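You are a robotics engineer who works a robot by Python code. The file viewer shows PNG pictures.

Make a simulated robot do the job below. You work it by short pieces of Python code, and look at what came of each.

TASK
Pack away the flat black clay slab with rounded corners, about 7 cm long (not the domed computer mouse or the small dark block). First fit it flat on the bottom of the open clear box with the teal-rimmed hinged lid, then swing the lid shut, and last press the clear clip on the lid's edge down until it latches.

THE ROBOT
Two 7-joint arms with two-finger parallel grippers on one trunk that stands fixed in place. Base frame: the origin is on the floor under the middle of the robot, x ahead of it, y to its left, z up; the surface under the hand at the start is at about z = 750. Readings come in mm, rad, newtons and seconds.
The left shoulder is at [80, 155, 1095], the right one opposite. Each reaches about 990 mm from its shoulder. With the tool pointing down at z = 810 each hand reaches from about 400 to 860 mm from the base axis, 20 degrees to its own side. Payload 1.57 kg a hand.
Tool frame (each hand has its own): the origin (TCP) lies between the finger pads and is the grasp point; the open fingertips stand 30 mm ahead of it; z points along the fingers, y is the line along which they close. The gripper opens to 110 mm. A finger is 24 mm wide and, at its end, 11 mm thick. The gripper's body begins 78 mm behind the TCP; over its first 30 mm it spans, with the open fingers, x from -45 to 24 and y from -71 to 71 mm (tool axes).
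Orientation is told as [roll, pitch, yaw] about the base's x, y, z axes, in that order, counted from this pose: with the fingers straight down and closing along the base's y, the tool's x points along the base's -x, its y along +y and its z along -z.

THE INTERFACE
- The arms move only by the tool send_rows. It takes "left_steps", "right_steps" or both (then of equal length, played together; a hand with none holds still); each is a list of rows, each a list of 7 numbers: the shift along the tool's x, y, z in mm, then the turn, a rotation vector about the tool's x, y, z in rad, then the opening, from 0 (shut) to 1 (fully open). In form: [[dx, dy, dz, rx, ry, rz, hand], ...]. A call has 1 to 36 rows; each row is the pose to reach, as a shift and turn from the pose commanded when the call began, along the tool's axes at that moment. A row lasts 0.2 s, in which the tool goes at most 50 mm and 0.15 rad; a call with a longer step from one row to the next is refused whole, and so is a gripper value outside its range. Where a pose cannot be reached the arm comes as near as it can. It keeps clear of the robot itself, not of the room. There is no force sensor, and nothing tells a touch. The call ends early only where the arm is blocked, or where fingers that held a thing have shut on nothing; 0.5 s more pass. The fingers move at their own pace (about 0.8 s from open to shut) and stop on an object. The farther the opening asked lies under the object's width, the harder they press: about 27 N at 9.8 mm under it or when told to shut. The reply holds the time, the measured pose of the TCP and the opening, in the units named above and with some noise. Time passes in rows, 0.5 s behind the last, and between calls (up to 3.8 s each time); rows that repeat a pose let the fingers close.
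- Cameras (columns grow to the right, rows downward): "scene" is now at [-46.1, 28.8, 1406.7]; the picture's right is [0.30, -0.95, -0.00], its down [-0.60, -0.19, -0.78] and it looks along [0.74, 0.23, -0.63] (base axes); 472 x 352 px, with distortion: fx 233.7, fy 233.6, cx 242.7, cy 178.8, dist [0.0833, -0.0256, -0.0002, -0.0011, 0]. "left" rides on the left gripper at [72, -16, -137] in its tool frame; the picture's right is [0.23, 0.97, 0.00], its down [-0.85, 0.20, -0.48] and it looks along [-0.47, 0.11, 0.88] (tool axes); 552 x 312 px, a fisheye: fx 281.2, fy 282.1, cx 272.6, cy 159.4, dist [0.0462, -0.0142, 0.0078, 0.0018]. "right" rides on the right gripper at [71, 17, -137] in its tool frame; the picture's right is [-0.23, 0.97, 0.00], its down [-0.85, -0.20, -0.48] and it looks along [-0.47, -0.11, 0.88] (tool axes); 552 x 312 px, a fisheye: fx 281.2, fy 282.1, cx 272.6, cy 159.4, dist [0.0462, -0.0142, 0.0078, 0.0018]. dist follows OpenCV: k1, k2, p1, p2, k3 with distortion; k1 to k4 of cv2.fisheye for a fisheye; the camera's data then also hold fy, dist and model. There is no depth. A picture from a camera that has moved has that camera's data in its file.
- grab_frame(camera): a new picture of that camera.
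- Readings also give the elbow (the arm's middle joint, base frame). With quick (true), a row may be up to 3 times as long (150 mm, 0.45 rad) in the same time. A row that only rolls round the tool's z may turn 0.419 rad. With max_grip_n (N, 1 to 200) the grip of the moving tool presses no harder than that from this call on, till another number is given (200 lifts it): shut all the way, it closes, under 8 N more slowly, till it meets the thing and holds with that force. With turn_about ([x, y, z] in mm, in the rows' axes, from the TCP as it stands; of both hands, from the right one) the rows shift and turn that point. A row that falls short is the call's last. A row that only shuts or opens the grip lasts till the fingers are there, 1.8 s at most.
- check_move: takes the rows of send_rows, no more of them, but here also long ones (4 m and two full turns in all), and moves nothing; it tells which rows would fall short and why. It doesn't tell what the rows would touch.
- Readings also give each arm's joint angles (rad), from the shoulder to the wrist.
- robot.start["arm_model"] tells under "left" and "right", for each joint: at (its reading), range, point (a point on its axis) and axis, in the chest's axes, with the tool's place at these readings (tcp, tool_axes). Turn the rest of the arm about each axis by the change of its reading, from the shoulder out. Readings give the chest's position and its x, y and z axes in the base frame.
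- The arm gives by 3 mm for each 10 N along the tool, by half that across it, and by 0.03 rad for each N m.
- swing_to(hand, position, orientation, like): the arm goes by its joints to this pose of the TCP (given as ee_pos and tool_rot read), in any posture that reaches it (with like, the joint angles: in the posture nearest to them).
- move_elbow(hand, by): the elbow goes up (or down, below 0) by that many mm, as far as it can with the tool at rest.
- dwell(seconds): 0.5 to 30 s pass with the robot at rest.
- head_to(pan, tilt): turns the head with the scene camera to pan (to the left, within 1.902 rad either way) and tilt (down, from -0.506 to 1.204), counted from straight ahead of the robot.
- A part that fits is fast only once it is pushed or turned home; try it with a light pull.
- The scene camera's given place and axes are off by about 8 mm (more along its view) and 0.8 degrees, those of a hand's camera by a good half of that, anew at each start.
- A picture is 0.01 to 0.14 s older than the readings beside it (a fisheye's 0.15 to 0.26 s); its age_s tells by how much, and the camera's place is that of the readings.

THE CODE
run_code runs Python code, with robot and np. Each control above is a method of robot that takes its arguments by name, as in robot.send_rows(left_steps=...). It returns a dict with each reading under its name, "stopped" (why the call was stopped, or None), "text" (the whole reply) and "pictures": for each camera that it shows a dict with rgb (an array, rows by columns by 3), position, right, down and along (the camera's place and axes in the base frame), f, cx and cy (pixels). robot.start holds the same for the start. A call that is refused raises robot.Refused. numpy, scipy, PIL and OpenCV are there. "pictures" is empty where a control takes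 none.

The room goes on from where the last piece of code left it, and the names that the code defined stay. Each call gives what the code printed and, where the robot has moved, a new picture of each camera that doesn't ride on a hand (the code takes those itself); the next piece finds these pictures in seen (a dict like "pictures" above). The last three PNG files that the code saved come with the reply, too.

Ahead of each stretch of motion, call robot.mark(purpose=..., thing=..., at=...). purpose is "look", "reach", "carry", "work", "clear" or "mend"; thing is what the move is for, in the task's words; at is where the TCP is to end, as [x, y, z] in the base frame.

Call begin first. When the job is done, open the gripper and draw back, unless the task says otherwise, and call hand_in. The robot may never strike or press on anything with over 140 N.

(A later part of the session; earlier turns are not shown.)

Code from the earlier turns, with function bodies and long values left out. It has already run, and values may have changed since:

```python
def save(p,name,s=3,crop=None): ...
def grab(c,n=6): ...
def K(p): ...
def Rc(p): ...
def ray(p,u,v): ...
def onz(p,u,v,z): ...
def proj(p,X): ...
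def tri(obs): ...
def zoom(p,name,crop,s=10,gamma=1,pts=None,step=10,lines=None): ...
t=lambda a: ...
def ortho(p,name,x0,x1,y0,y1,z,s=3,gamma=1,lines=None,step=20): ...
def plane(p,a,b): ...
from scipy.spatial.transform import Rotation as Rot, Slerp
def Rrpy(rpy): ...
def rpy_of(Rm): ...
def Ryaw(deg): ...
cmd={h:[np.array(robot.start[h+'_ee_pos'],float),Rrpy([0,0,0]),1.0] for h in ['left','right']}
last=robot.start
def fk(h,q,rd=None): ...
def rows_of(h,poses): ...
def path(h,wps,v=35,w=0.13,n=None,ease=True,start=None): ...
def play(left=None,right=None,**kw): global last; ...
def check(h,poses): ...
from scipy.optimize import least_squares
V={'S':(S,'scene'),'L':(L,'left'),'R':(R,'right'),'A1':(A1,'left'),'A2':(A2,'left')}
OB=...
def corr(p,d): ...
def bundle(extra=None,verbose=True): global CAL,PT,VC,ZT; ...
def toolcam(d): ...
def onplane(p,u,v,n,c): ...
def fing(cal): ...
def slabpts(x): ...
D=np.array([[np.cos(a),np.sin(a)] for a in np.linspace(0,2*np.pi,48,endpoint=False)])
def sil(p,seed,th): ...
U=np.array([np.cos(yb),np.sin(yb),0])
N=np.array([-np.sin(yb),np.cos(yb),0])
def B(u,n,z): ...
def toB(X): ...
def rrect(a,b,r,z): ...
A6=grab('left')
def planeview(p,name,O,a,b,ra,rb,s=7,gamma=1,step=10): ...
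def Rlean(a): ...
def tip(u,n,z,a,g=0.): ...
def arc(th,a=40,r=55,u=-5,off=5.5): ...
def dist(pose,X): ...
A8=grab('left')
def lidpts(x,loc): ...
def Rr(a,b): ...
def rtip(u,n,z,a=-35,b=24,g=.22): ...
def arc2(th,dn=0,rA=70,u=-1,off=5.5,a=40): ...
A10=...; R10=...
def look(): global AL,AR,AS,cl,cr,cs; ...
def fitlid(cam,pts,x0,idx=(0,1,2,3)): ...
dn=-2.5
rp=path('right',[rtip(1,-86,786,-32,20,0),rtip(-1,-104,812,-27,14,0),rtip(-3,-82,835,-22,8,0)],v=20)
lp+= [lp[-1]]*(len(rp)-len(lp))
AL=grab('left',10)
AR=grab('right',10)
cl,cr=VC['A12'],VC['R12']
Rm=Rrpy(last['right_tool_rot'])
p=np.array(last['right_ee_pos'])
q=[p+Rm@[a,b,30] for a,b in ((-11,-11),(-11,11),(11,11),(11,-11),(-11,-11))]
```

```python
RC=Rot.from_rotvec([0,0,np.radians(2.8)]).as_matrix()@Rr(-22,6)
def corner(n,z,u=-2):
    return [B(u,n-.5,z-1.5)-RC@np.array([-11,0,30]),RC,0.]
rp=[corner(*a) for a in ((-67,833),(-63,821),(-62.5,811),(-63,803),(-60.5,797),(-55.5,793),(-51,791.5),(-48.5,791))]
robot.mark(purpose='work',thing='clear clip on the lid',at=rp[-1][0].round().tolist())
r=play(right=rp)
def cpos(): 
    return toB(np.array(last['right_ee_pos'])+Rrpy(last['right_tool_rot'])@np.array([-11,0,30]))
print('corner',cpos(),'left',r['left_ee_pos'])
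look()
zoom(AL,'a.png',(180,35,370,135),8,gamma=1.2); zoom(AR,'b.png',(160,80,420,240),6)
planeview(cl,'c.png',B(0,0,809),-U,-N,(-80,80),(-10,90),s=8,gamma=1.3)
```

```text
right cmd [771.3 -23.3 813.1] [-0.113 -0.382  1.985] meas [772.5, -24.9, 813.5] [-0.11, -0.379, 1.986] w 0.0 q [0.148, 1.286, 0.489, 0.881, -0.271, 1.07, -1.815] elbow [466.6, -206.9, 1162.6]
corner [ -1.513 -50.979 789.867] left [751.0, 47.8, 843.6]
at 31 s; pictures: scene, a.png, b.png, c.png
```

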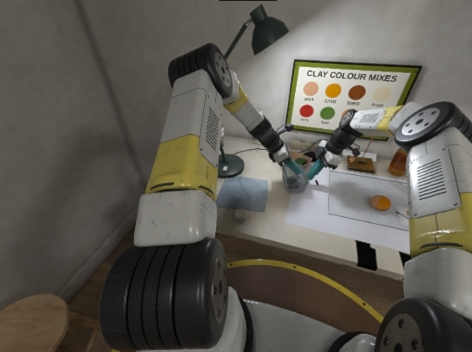

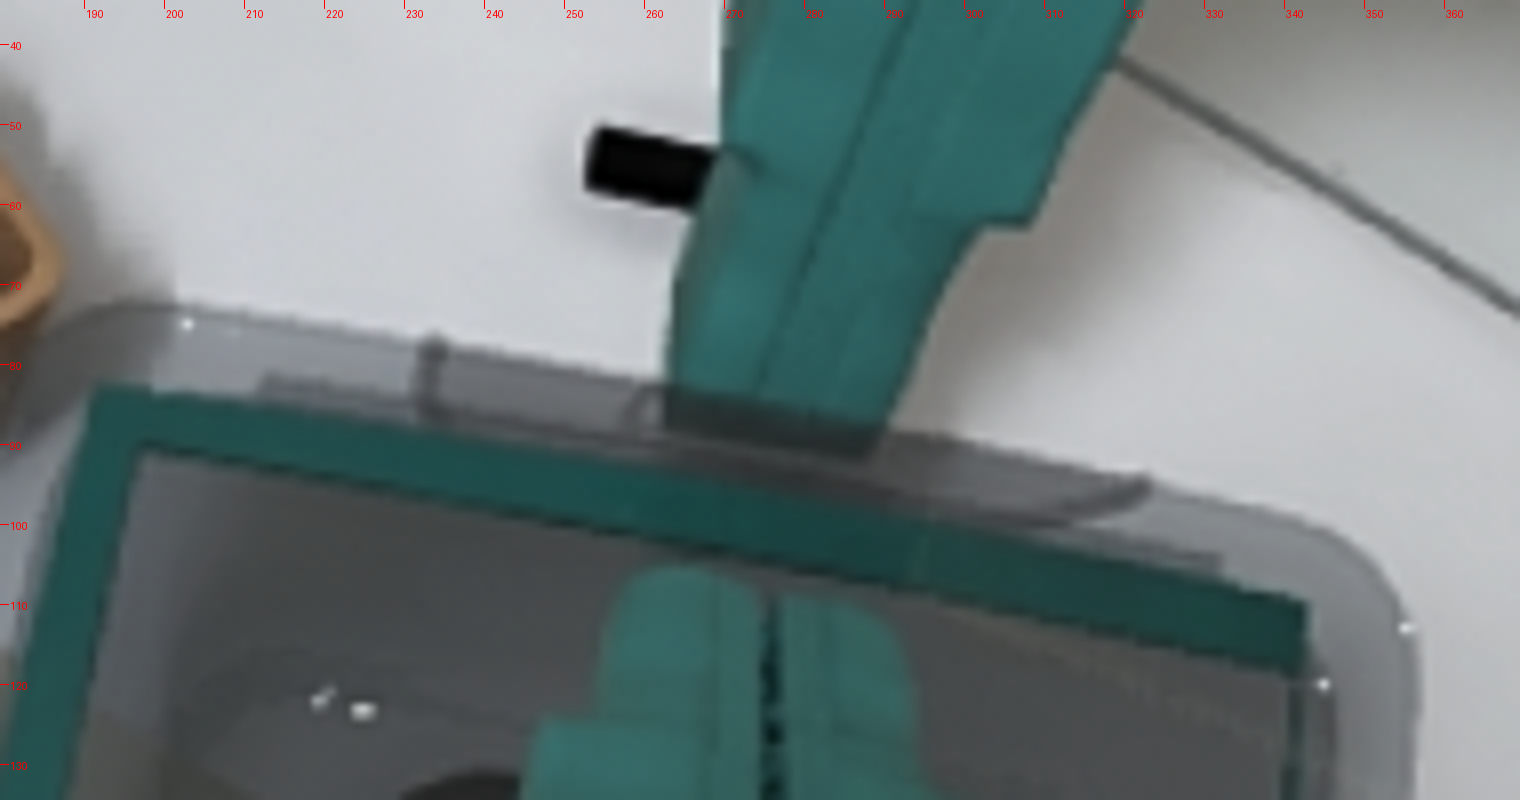

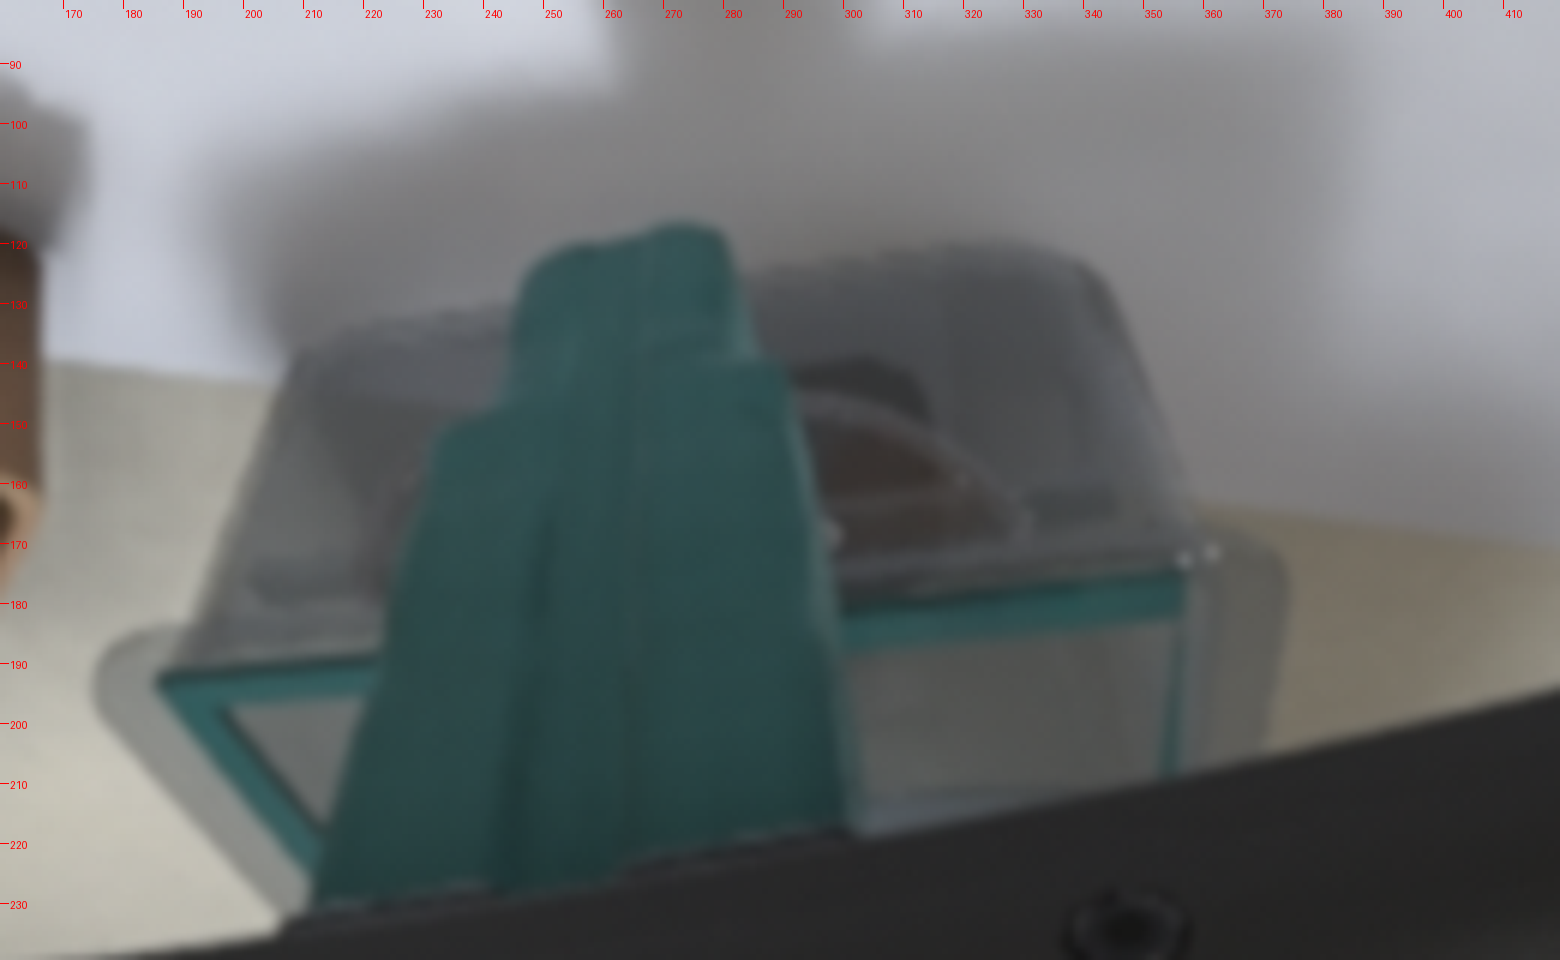

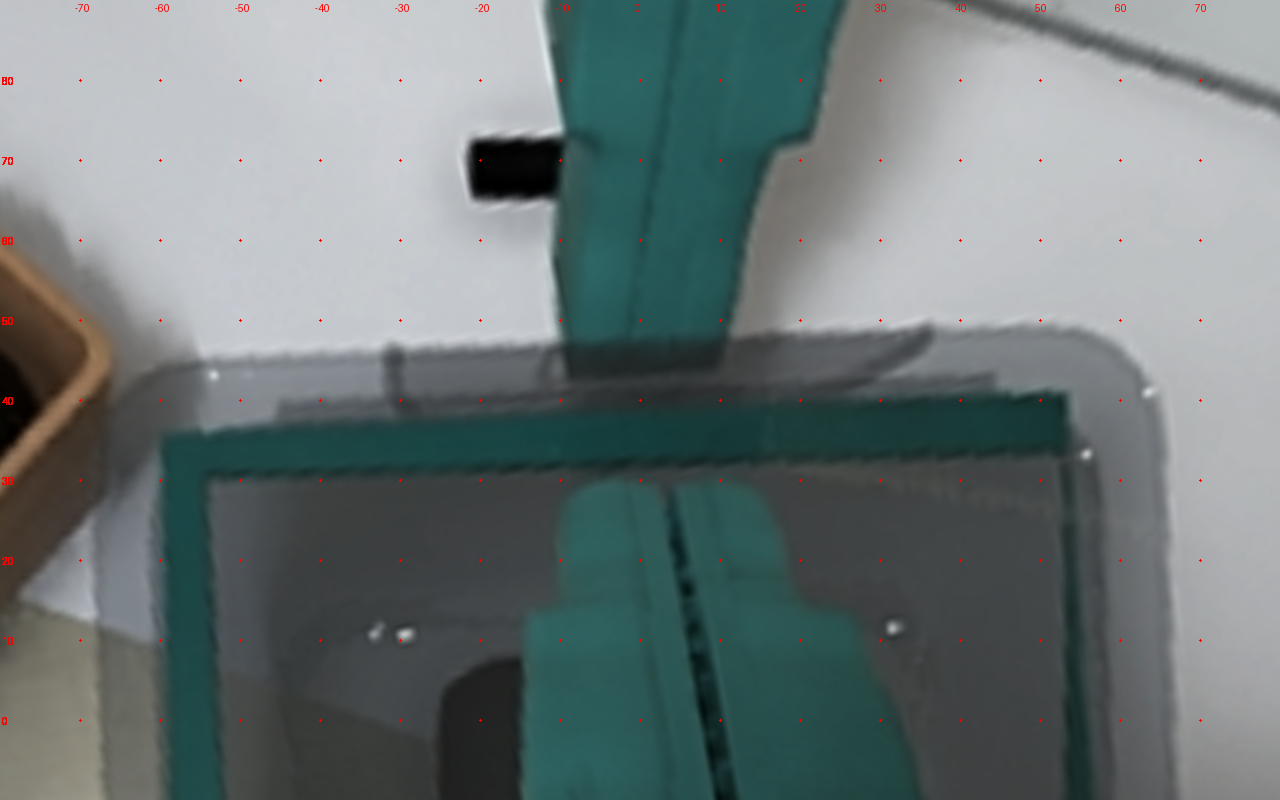

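```python
AL13,cl13=AL,cl
robot.mark(purpose='work',thing='clear clip on the lid',at=corner(-45,792)[0].round().tolist())
r=play(right=[corner(-46.5,791.5),corner(-45,792)])
print('corner',cpos(),'left',r['left_ee_pos'])
look()
zoom(AL,'a.png',(180,35,370,135),8,gamma=1.2); zoom(AR,'b.png',(160,80,420,240),6)
planeview(cl,'c.png',B(0,0,809),-U,-N,(-80,80),(-10,90),s=8,gamma=1.3)
```

```text
right cmd [770.2 -20.  814.1] [-0.113 -0.382  1.985] meas [770.4, -23.3, 814.5] [-0.112, -0.376, 1.988] w 0.0 q [0.148, 1.279, 0.487, 0.894, -0.272, 1.061, -1.81] elbow [464.9, -205.1, 1167.6]
corner [ -2.974 -48.861 790.81 ] left [748.9, 49.2, 841.5]
at 31 s; pictures: scene, a.png, b.png, c.png
```

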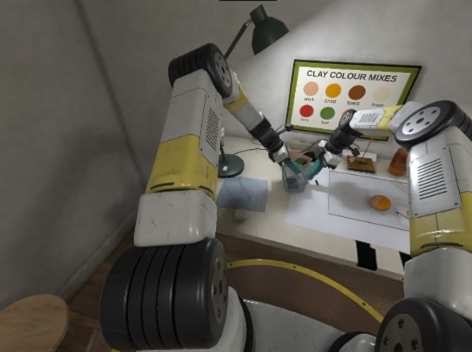

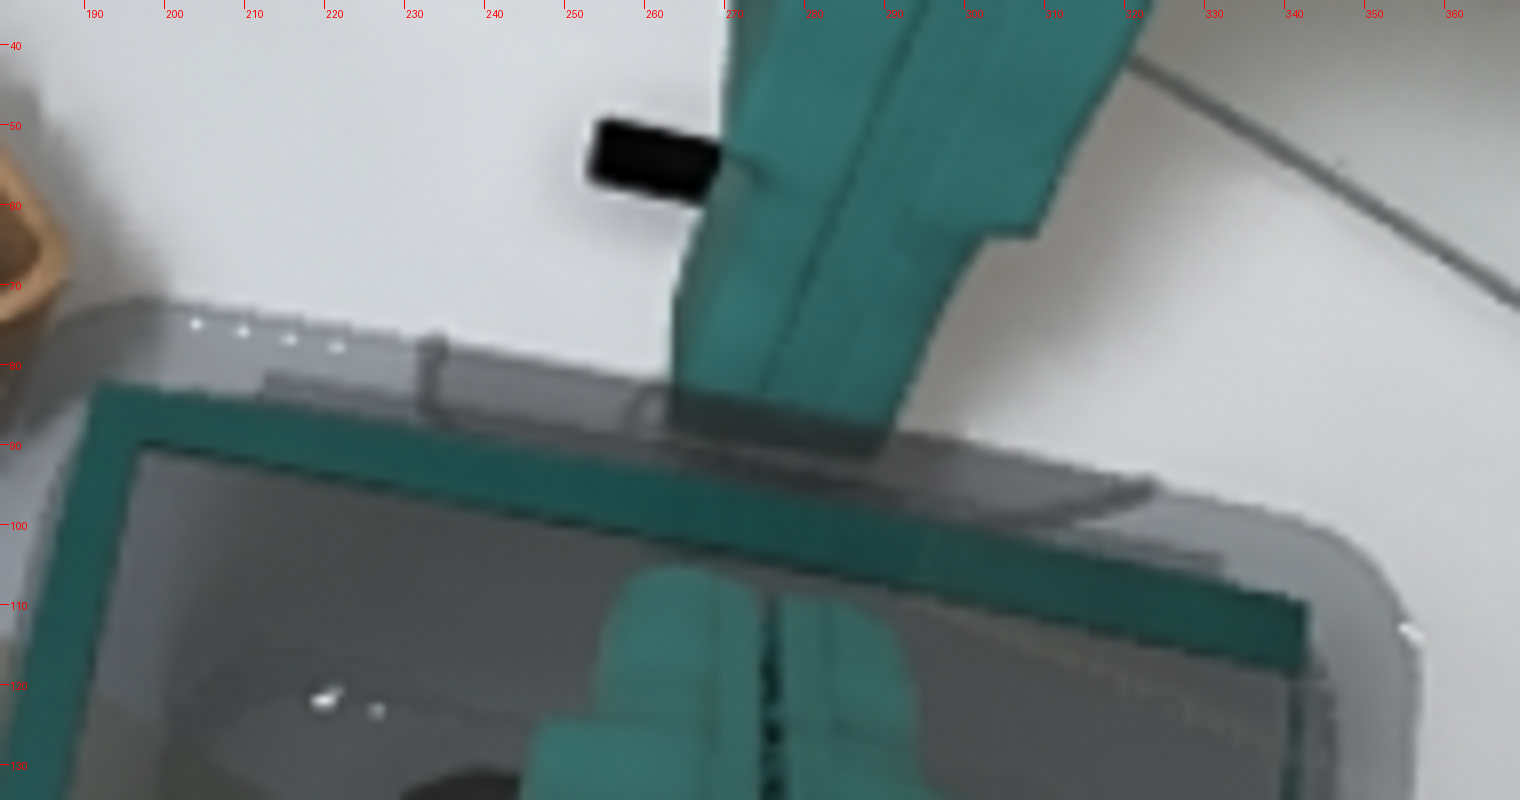

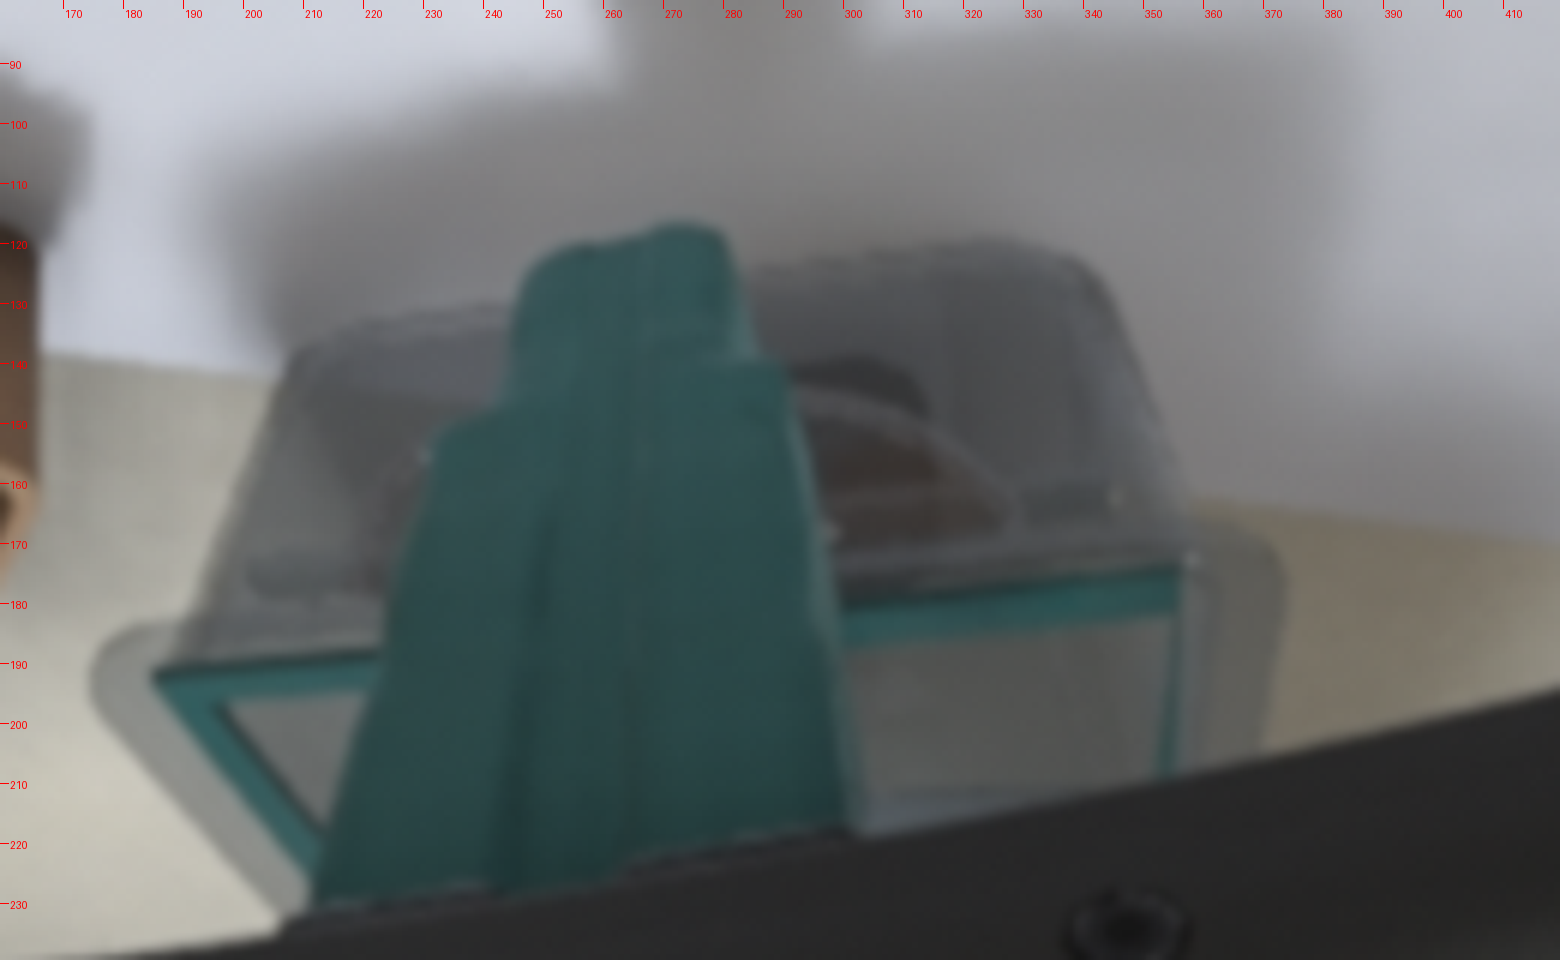

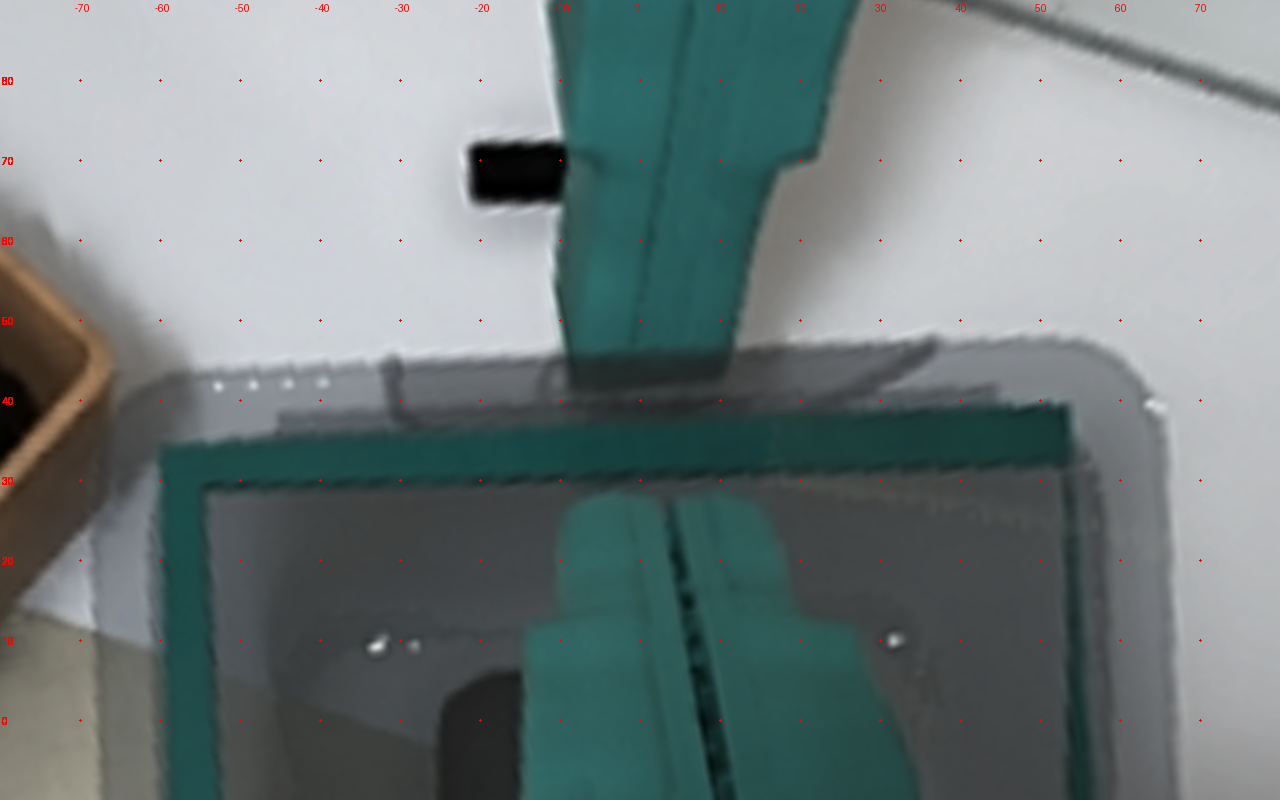

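```python
rp=[corner(-52,792.5),corner(-68,799),corner(-88,818),corner(-100,842),corner(-104,855)]
robot.mark(purpose='clear',thing='clear clip on the lid',at=rp[-1][0].round().tolist())
r=play(right=rp)
print('corner',cpos(),'left',r['left_ee_pos'])
look()
zoom(AL,'a.png',(180,35,370,135),8,gamma=1.2); zoom(AR,'b.png',(185,75,375,195),8)
planeview(cl,'c.png',B(0,0,809),-U,-N,(-80,80),(-10,90),s=8,gamma=1.3)
```

```text
right cmd [788.9 -75.9 877.1] [-0.113 -0.382  1.985] meas [787.7, -76.0, 878.2] [-0.111, -0.38, 1.987] w 0.0 q [0.19, 1.23, 0.504, 0.771, -0.253, 1.241, -1.871] elbow [458.9, -224.8, 1184.2]
corner [  -3.307 -104.235  854.592] left [749.9, 47.7, 841.8]
at 33 s; pictures: scene, a.png, b.png, c.png
```

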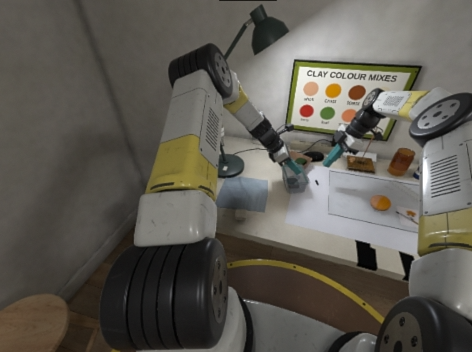

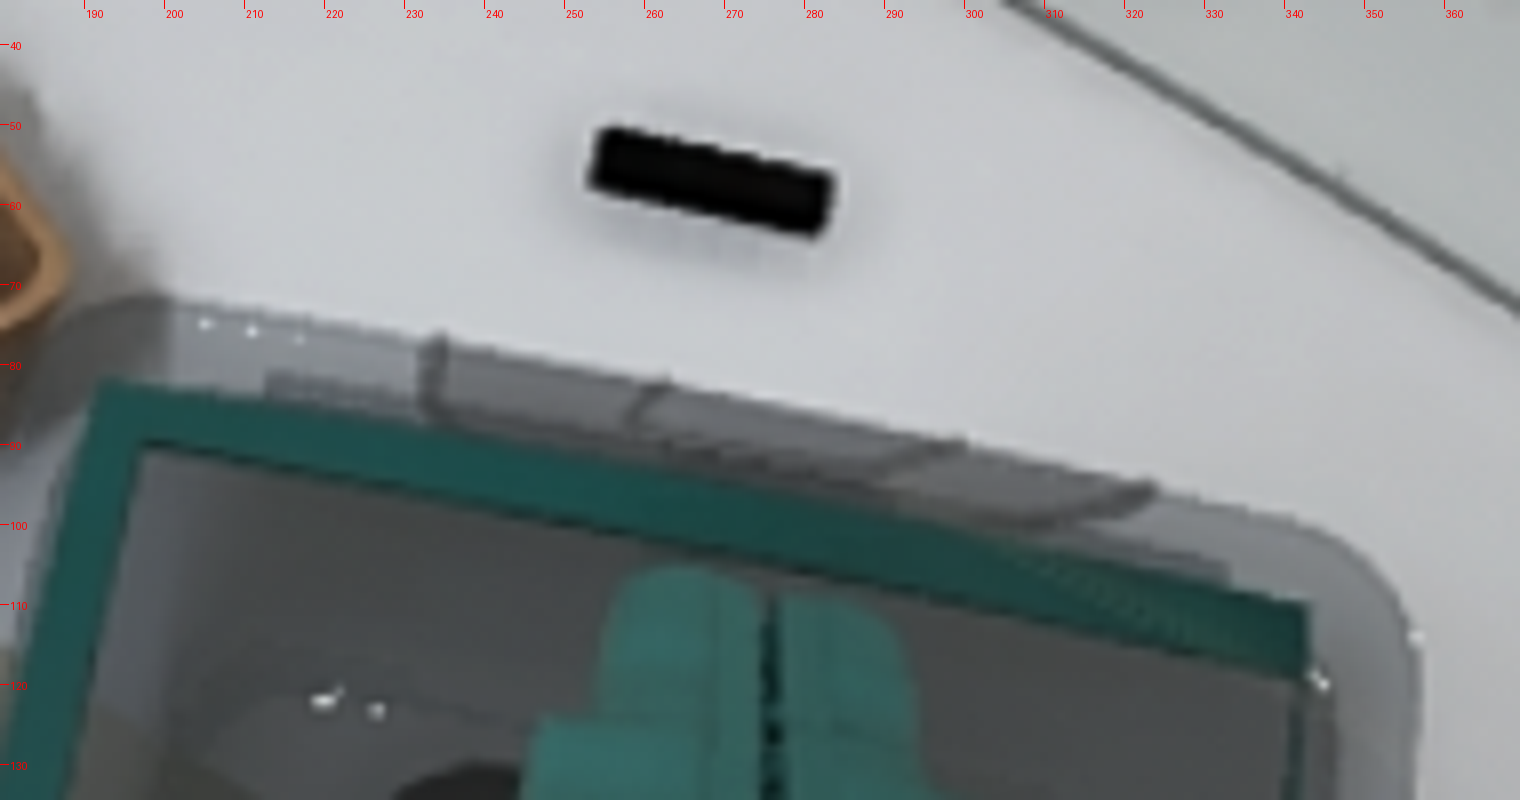

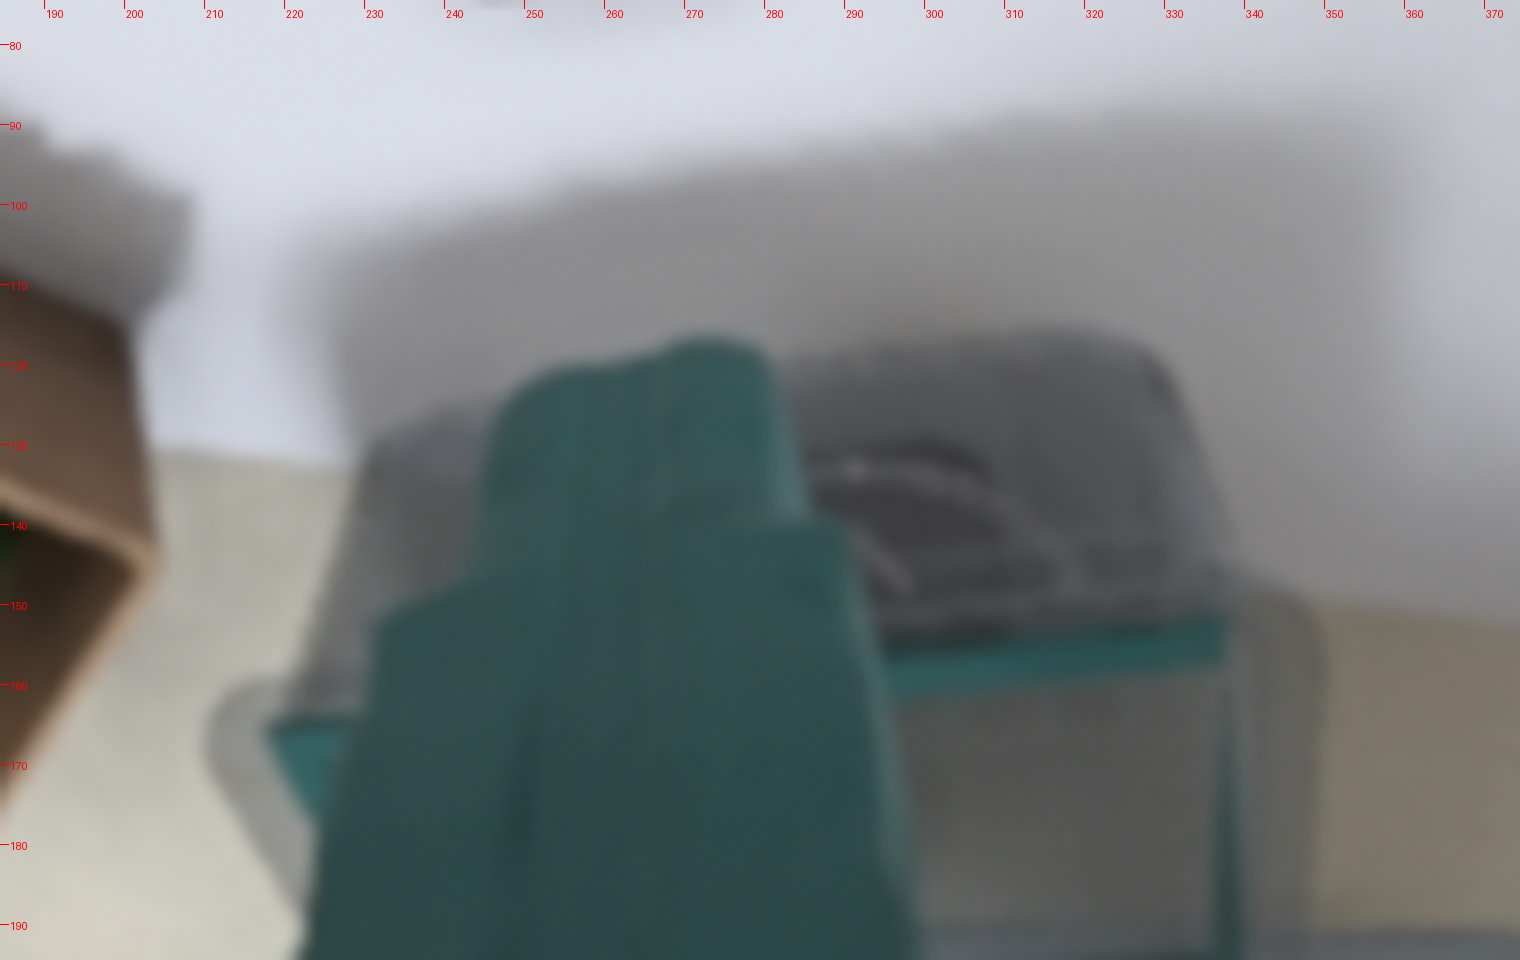

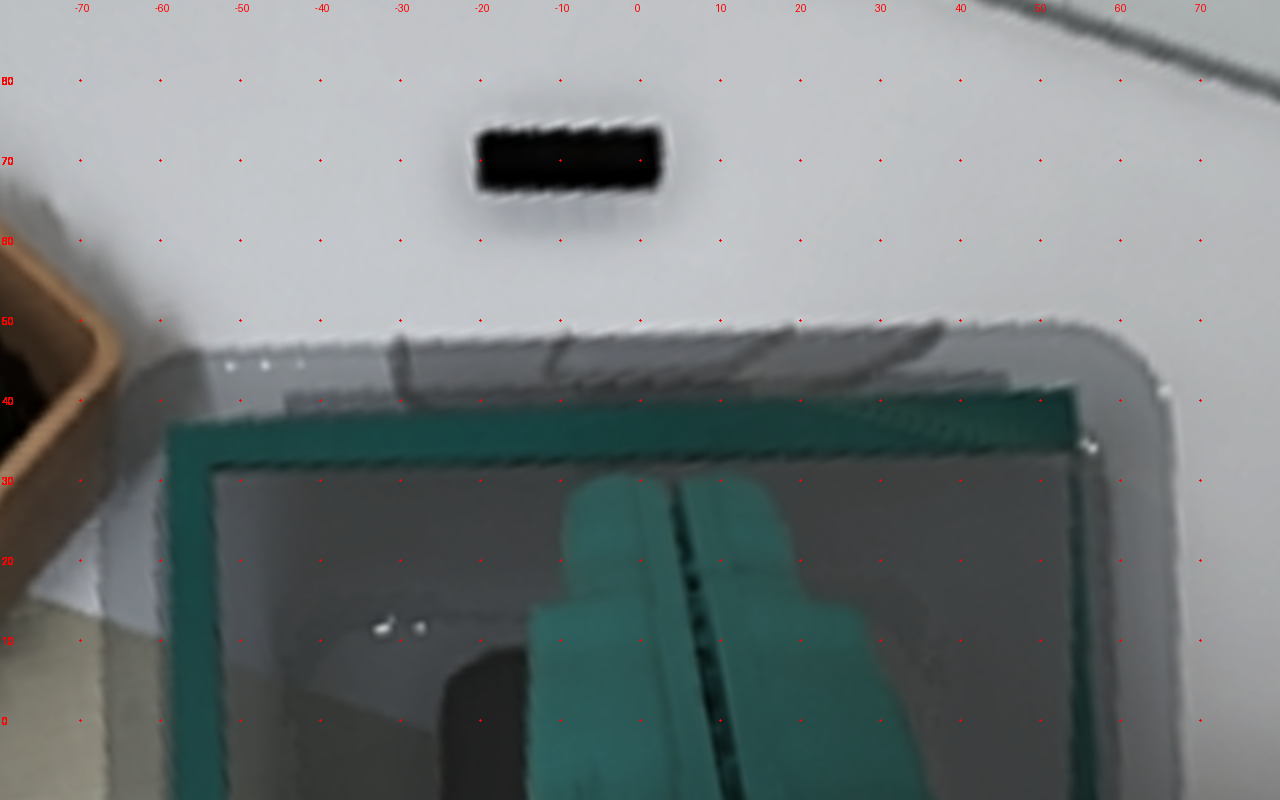

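```python
c12=VC['A12']
outl=np.array([onz(c12,*uv,806.5) for uv in ((323,94.5),(321,86),(316,78),(309,70.5),(301,66),(292,62.5),(280,62),(262,57.5),(250,54),(241,57),(235.5,65),(233.5,77))])
h0,h1=outl[0],outl[-1]; ax=(h1-h0)/np.linalg.norm(h1-h0)
def rot(phi): return (outl-h0)@Rot.from_rotvec(ax*np.radians(phi)).as_matrix().T+h0
print(toB(rot(90)[5]))
dl_=np.array([323,95])-proj(cl,h0)[0]; dr_=np.array([319,146])-proj(cr,h0)[0];print(dl_,dr_)
zoom(AL,'a.png',(220,60,340,115),12,gamma=.8,lines=[proj(cl,rot(p))+dl_ for p in (75,90)])
zoom(AR,'b.png',(270,115,350,165),14,gamma=.8,lines=[proj(cr,rot(p))+dr_ for p in (75,90)])
def cub(x): 
    cx,cy,yw,a,b,h,z0=x
    return np.array([[cx+i*a/2*np.cos(yw)-j*b/2*np.sin(yw),cy+i*a/2*np.sin(yw)+j*b/2*np.cos(yw),z0+k*h] for i in(-1,1) for j in(-1,1) for k in(0,1)])
def fitcub(vs,x0):
    sp=[(sil(p,s,th)@D.T).max(0) for p,s,th in vs]
    def f(x):
        o=x[7:].reshape(-1,2)
        return np.concatenate([((proj(p[0],cub(x[:7]))+o[i])@D.T).max(0)-sp[i] for i,p in enumerate(vs)]+[o.ravel()*.5,[x[6]-748.5]])
    s=least_squares(f,list(x0)+[0]*(2*len(vs))); print(s.x[:7],np.degrees(s.x[2]),np.std(s.fun)); return s.x
b0=fitcub([(VC['A5'],(276,21),70),(corr(A6,CAL['left']),t((835,75)),70),(VC['A8'],(271,24),90)],[780,-14,0,30,7,7,748])
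b1=fitcub([(cl,(268,57),100),(VC['R12'],t((763,125)),100)],[795,-50,.35,30,7,7,748])
print('block shift',np.linalg.norm(b1[:2]-b0[:2]),'turn',np.degrees(b1[2]-b0[2]))
```

```text
[ -9.958 -49.715 784.774]
[0.995 0.272] [ 0.477 -0.121]
[780.196 -13.011  -0.003  28.91    7.374   3.011 748.994] -0.15465070028833647 0.7051678964464648
[793.211 -51.663   0.329  28.292   5.319   5.629 748.631] 18.86394859235585 0.2730740138072108
block shift 40.78375155281266 turn 19.018599292644186
at 33 s; pictures: a.png, b.png
```

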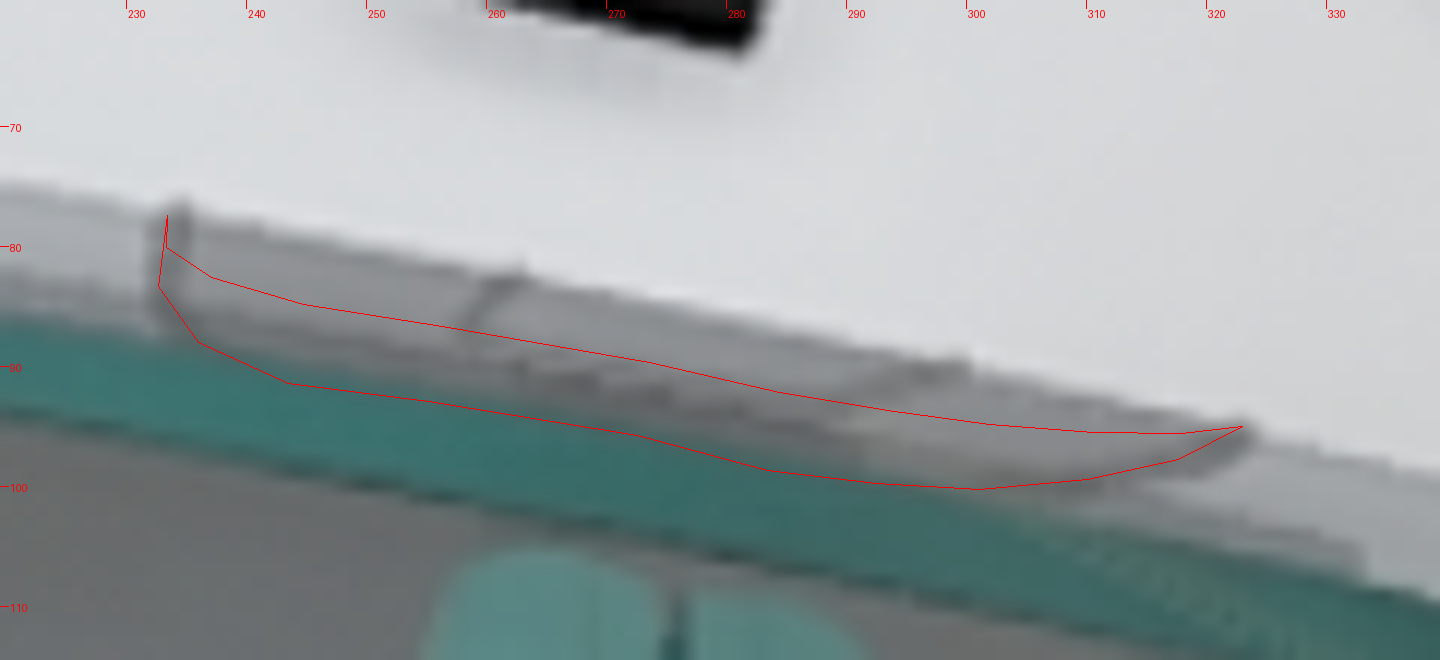

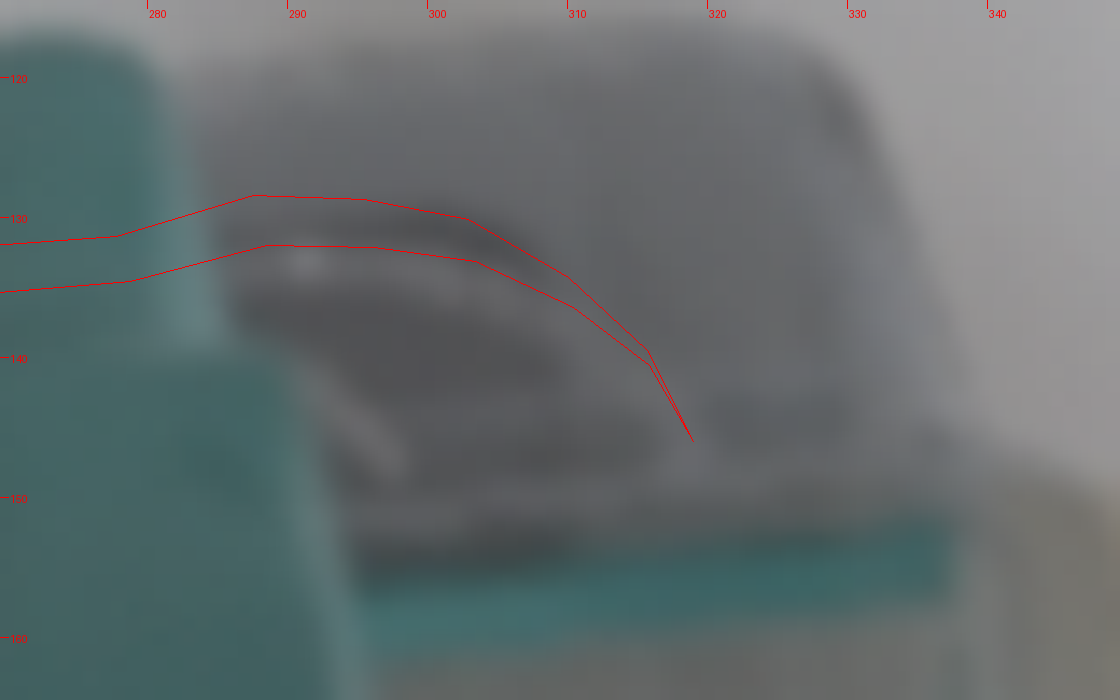

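```python
def hth(p,s):
    g=p['rgb'].mean(2);u,v=int(round(s[0])),int(round(s[1]))
    print(g[max(0,v-10):v+11,u].round())
for p,s in ((VC['A5'],(276,21)),(A6,t((835,75))),(A8,(271,24)),(cl,(268,57)),(VC['R12'],t((763,125)))): hth(p,s)
b0=fitcub([(VC['A5'],(276,21),52),(corr(A6,CAL['left']),t((835,75)),48),(VC['A8'],(271,24),78)],[780,-14,0,30,7,7,748])
b1=fitcub([(cl,(268,57),90),(VC['R12'],t((763,125)),110)],[795,-50,.35,30,7,7,748])
zoom(A6,'a.png',(240,0,320,55),12,gamma=.4);zoom(AL,'b.png',(240,40,300,75),16,gamma=.4);save(AR,'c.png')
```

```text
[135. 128. 122. 120. 119. 104.  26.   3.   7.  10.  10.   9.   8.   5.
   8.  41.  67.  74.  74.  76.  79.]
[107. 109.  98.  44.   7.   3.   6.   6.   6.   7.   7.   7.   6.   5.
   2.   6.  29.  51.  54.  54.  55.]
[136. 163. 165. 163. 164. 160. 115.  57.  51.  54.  55.  54.  53.  57.
  72.  97. 108. 110. 111. 112. 116.]
[201. 199. 196. 197. 201. 201.  56.  12.  14.  17.  16.  11.   4.   1.
  43. 175. 178. 178. 180. 182. 187.]
[203. 186. 154. 114.  85.  64.  37.  12.   6.  11.  16.  18.  18.  19.
  38.  79. 130. 166. 180. 182. 183.]
[780.308 -13.402   0.011  28.929   6.063   3.206 748.944] 0.6270551114122358 0.304507978094241
[793.198 -52.349   0.328  28.294   5.597   5.5   748.679] 18.772537766059312 0.3092558100612157
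at 33 s; pictures: a.png, b.png, c.png
```

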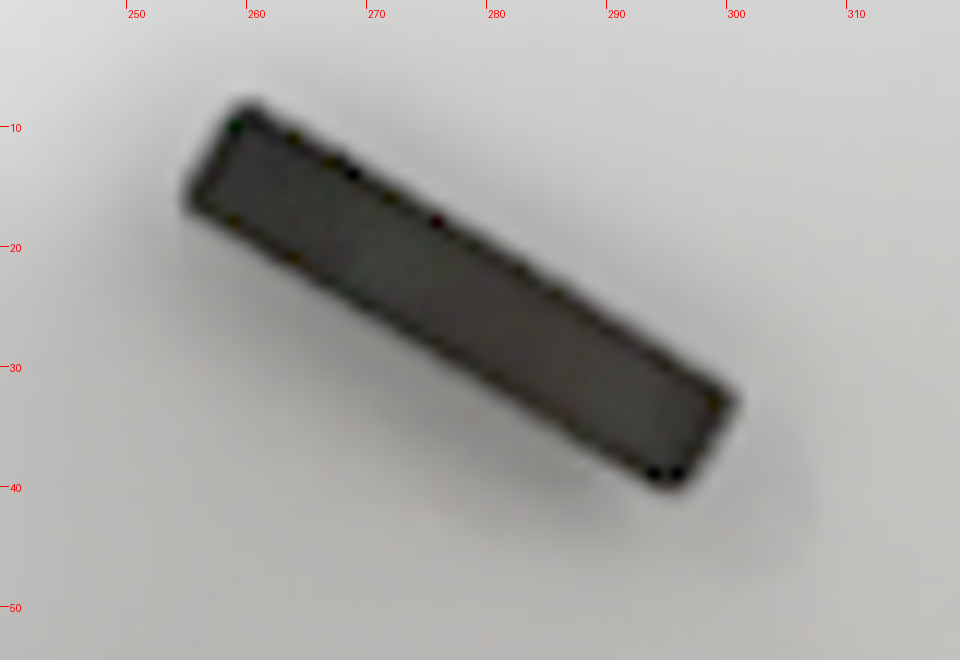

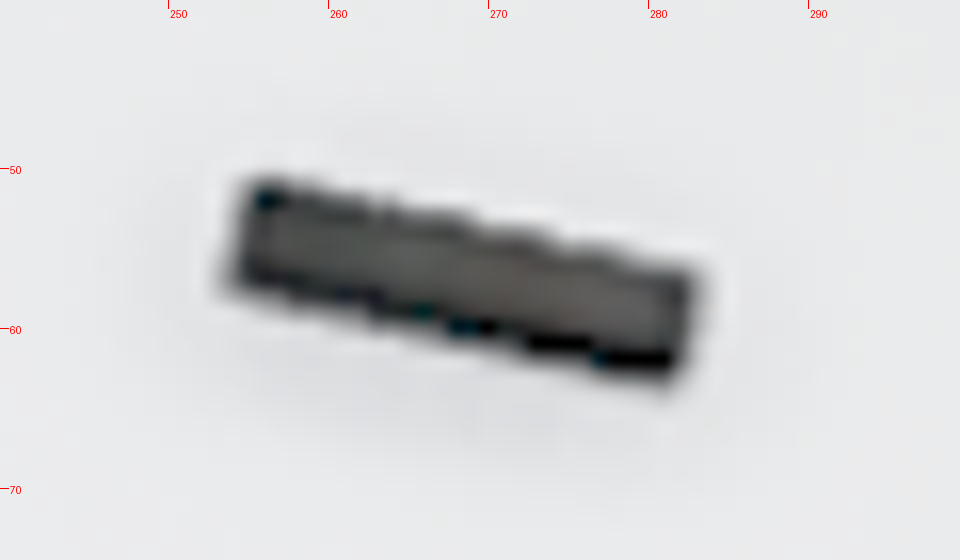

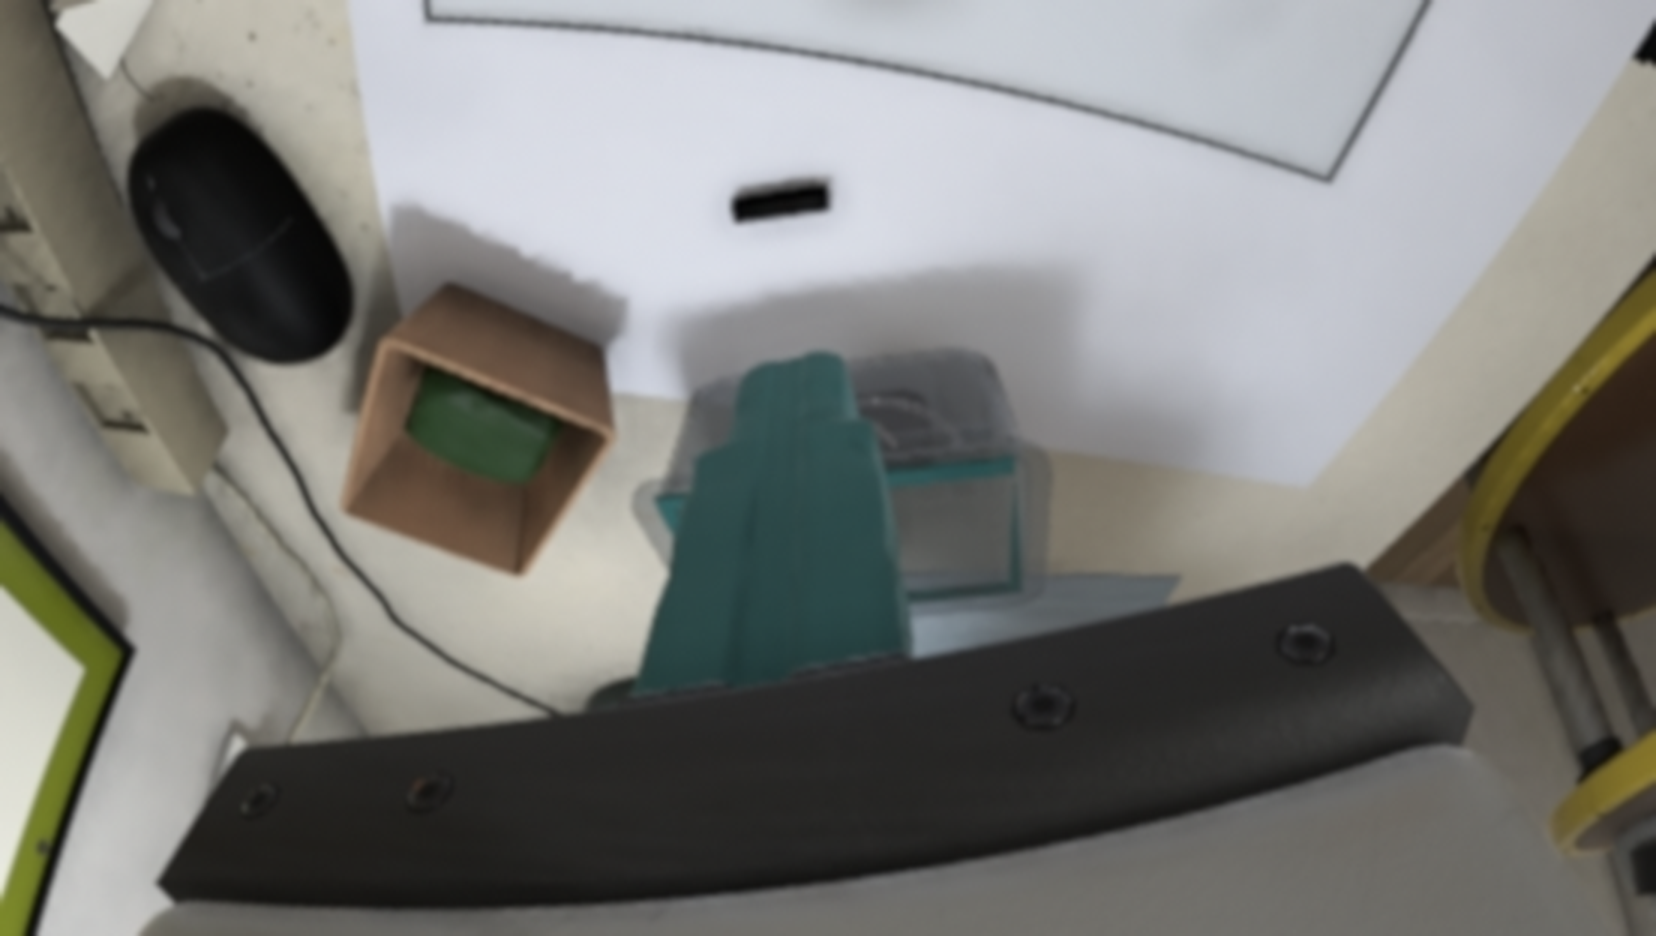

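```python
p=cmd['left'][0]
lp=[[p+[0,0,9],Rlean(40),0.]]
lp+=path('left',[(p+[-12,12,48],Rlean(39),1),([680,100,935],Rlean(34),1)],n=6,start=lp[0])
for q in lp[1:]:q[2]=1.
rp=path('right',[([710,-120,950],RC,1)],n=len(lp))
for q in rp:q[2]=1.
robot.mark(purpose='clear',thing='clear box',at=[680,100,935])
r=play(left=lp,right=rp)
look()
zoom(AS,'c.png',(265,140,335,205),14)
```

```text
left cmd [680. 100. 935.] [0.    0.593 1.894] meas [678.8, 99.8, 935.1] [0.003, 0.594, 1.897] w 109.9 q [0.262, 0.71, 0.204, 1.658, 0.466, 0.693, 1.415] elbow [357.2, 263.5, 1355.2]
right cmd [ 710. -120.  950.] [-0.113 -0.382  1.985] meas [709.7, -121.3, 951.1] [-0.111, -0.379, 1.985] w 110.0 q [0.367, 0.902, 0.546, 1.26, -0.209, 1.11, -1.861] elbow [393.6, -285.2, 1292.2]
at 35 s; pictures: scene, a.png, b.png, c.png
```

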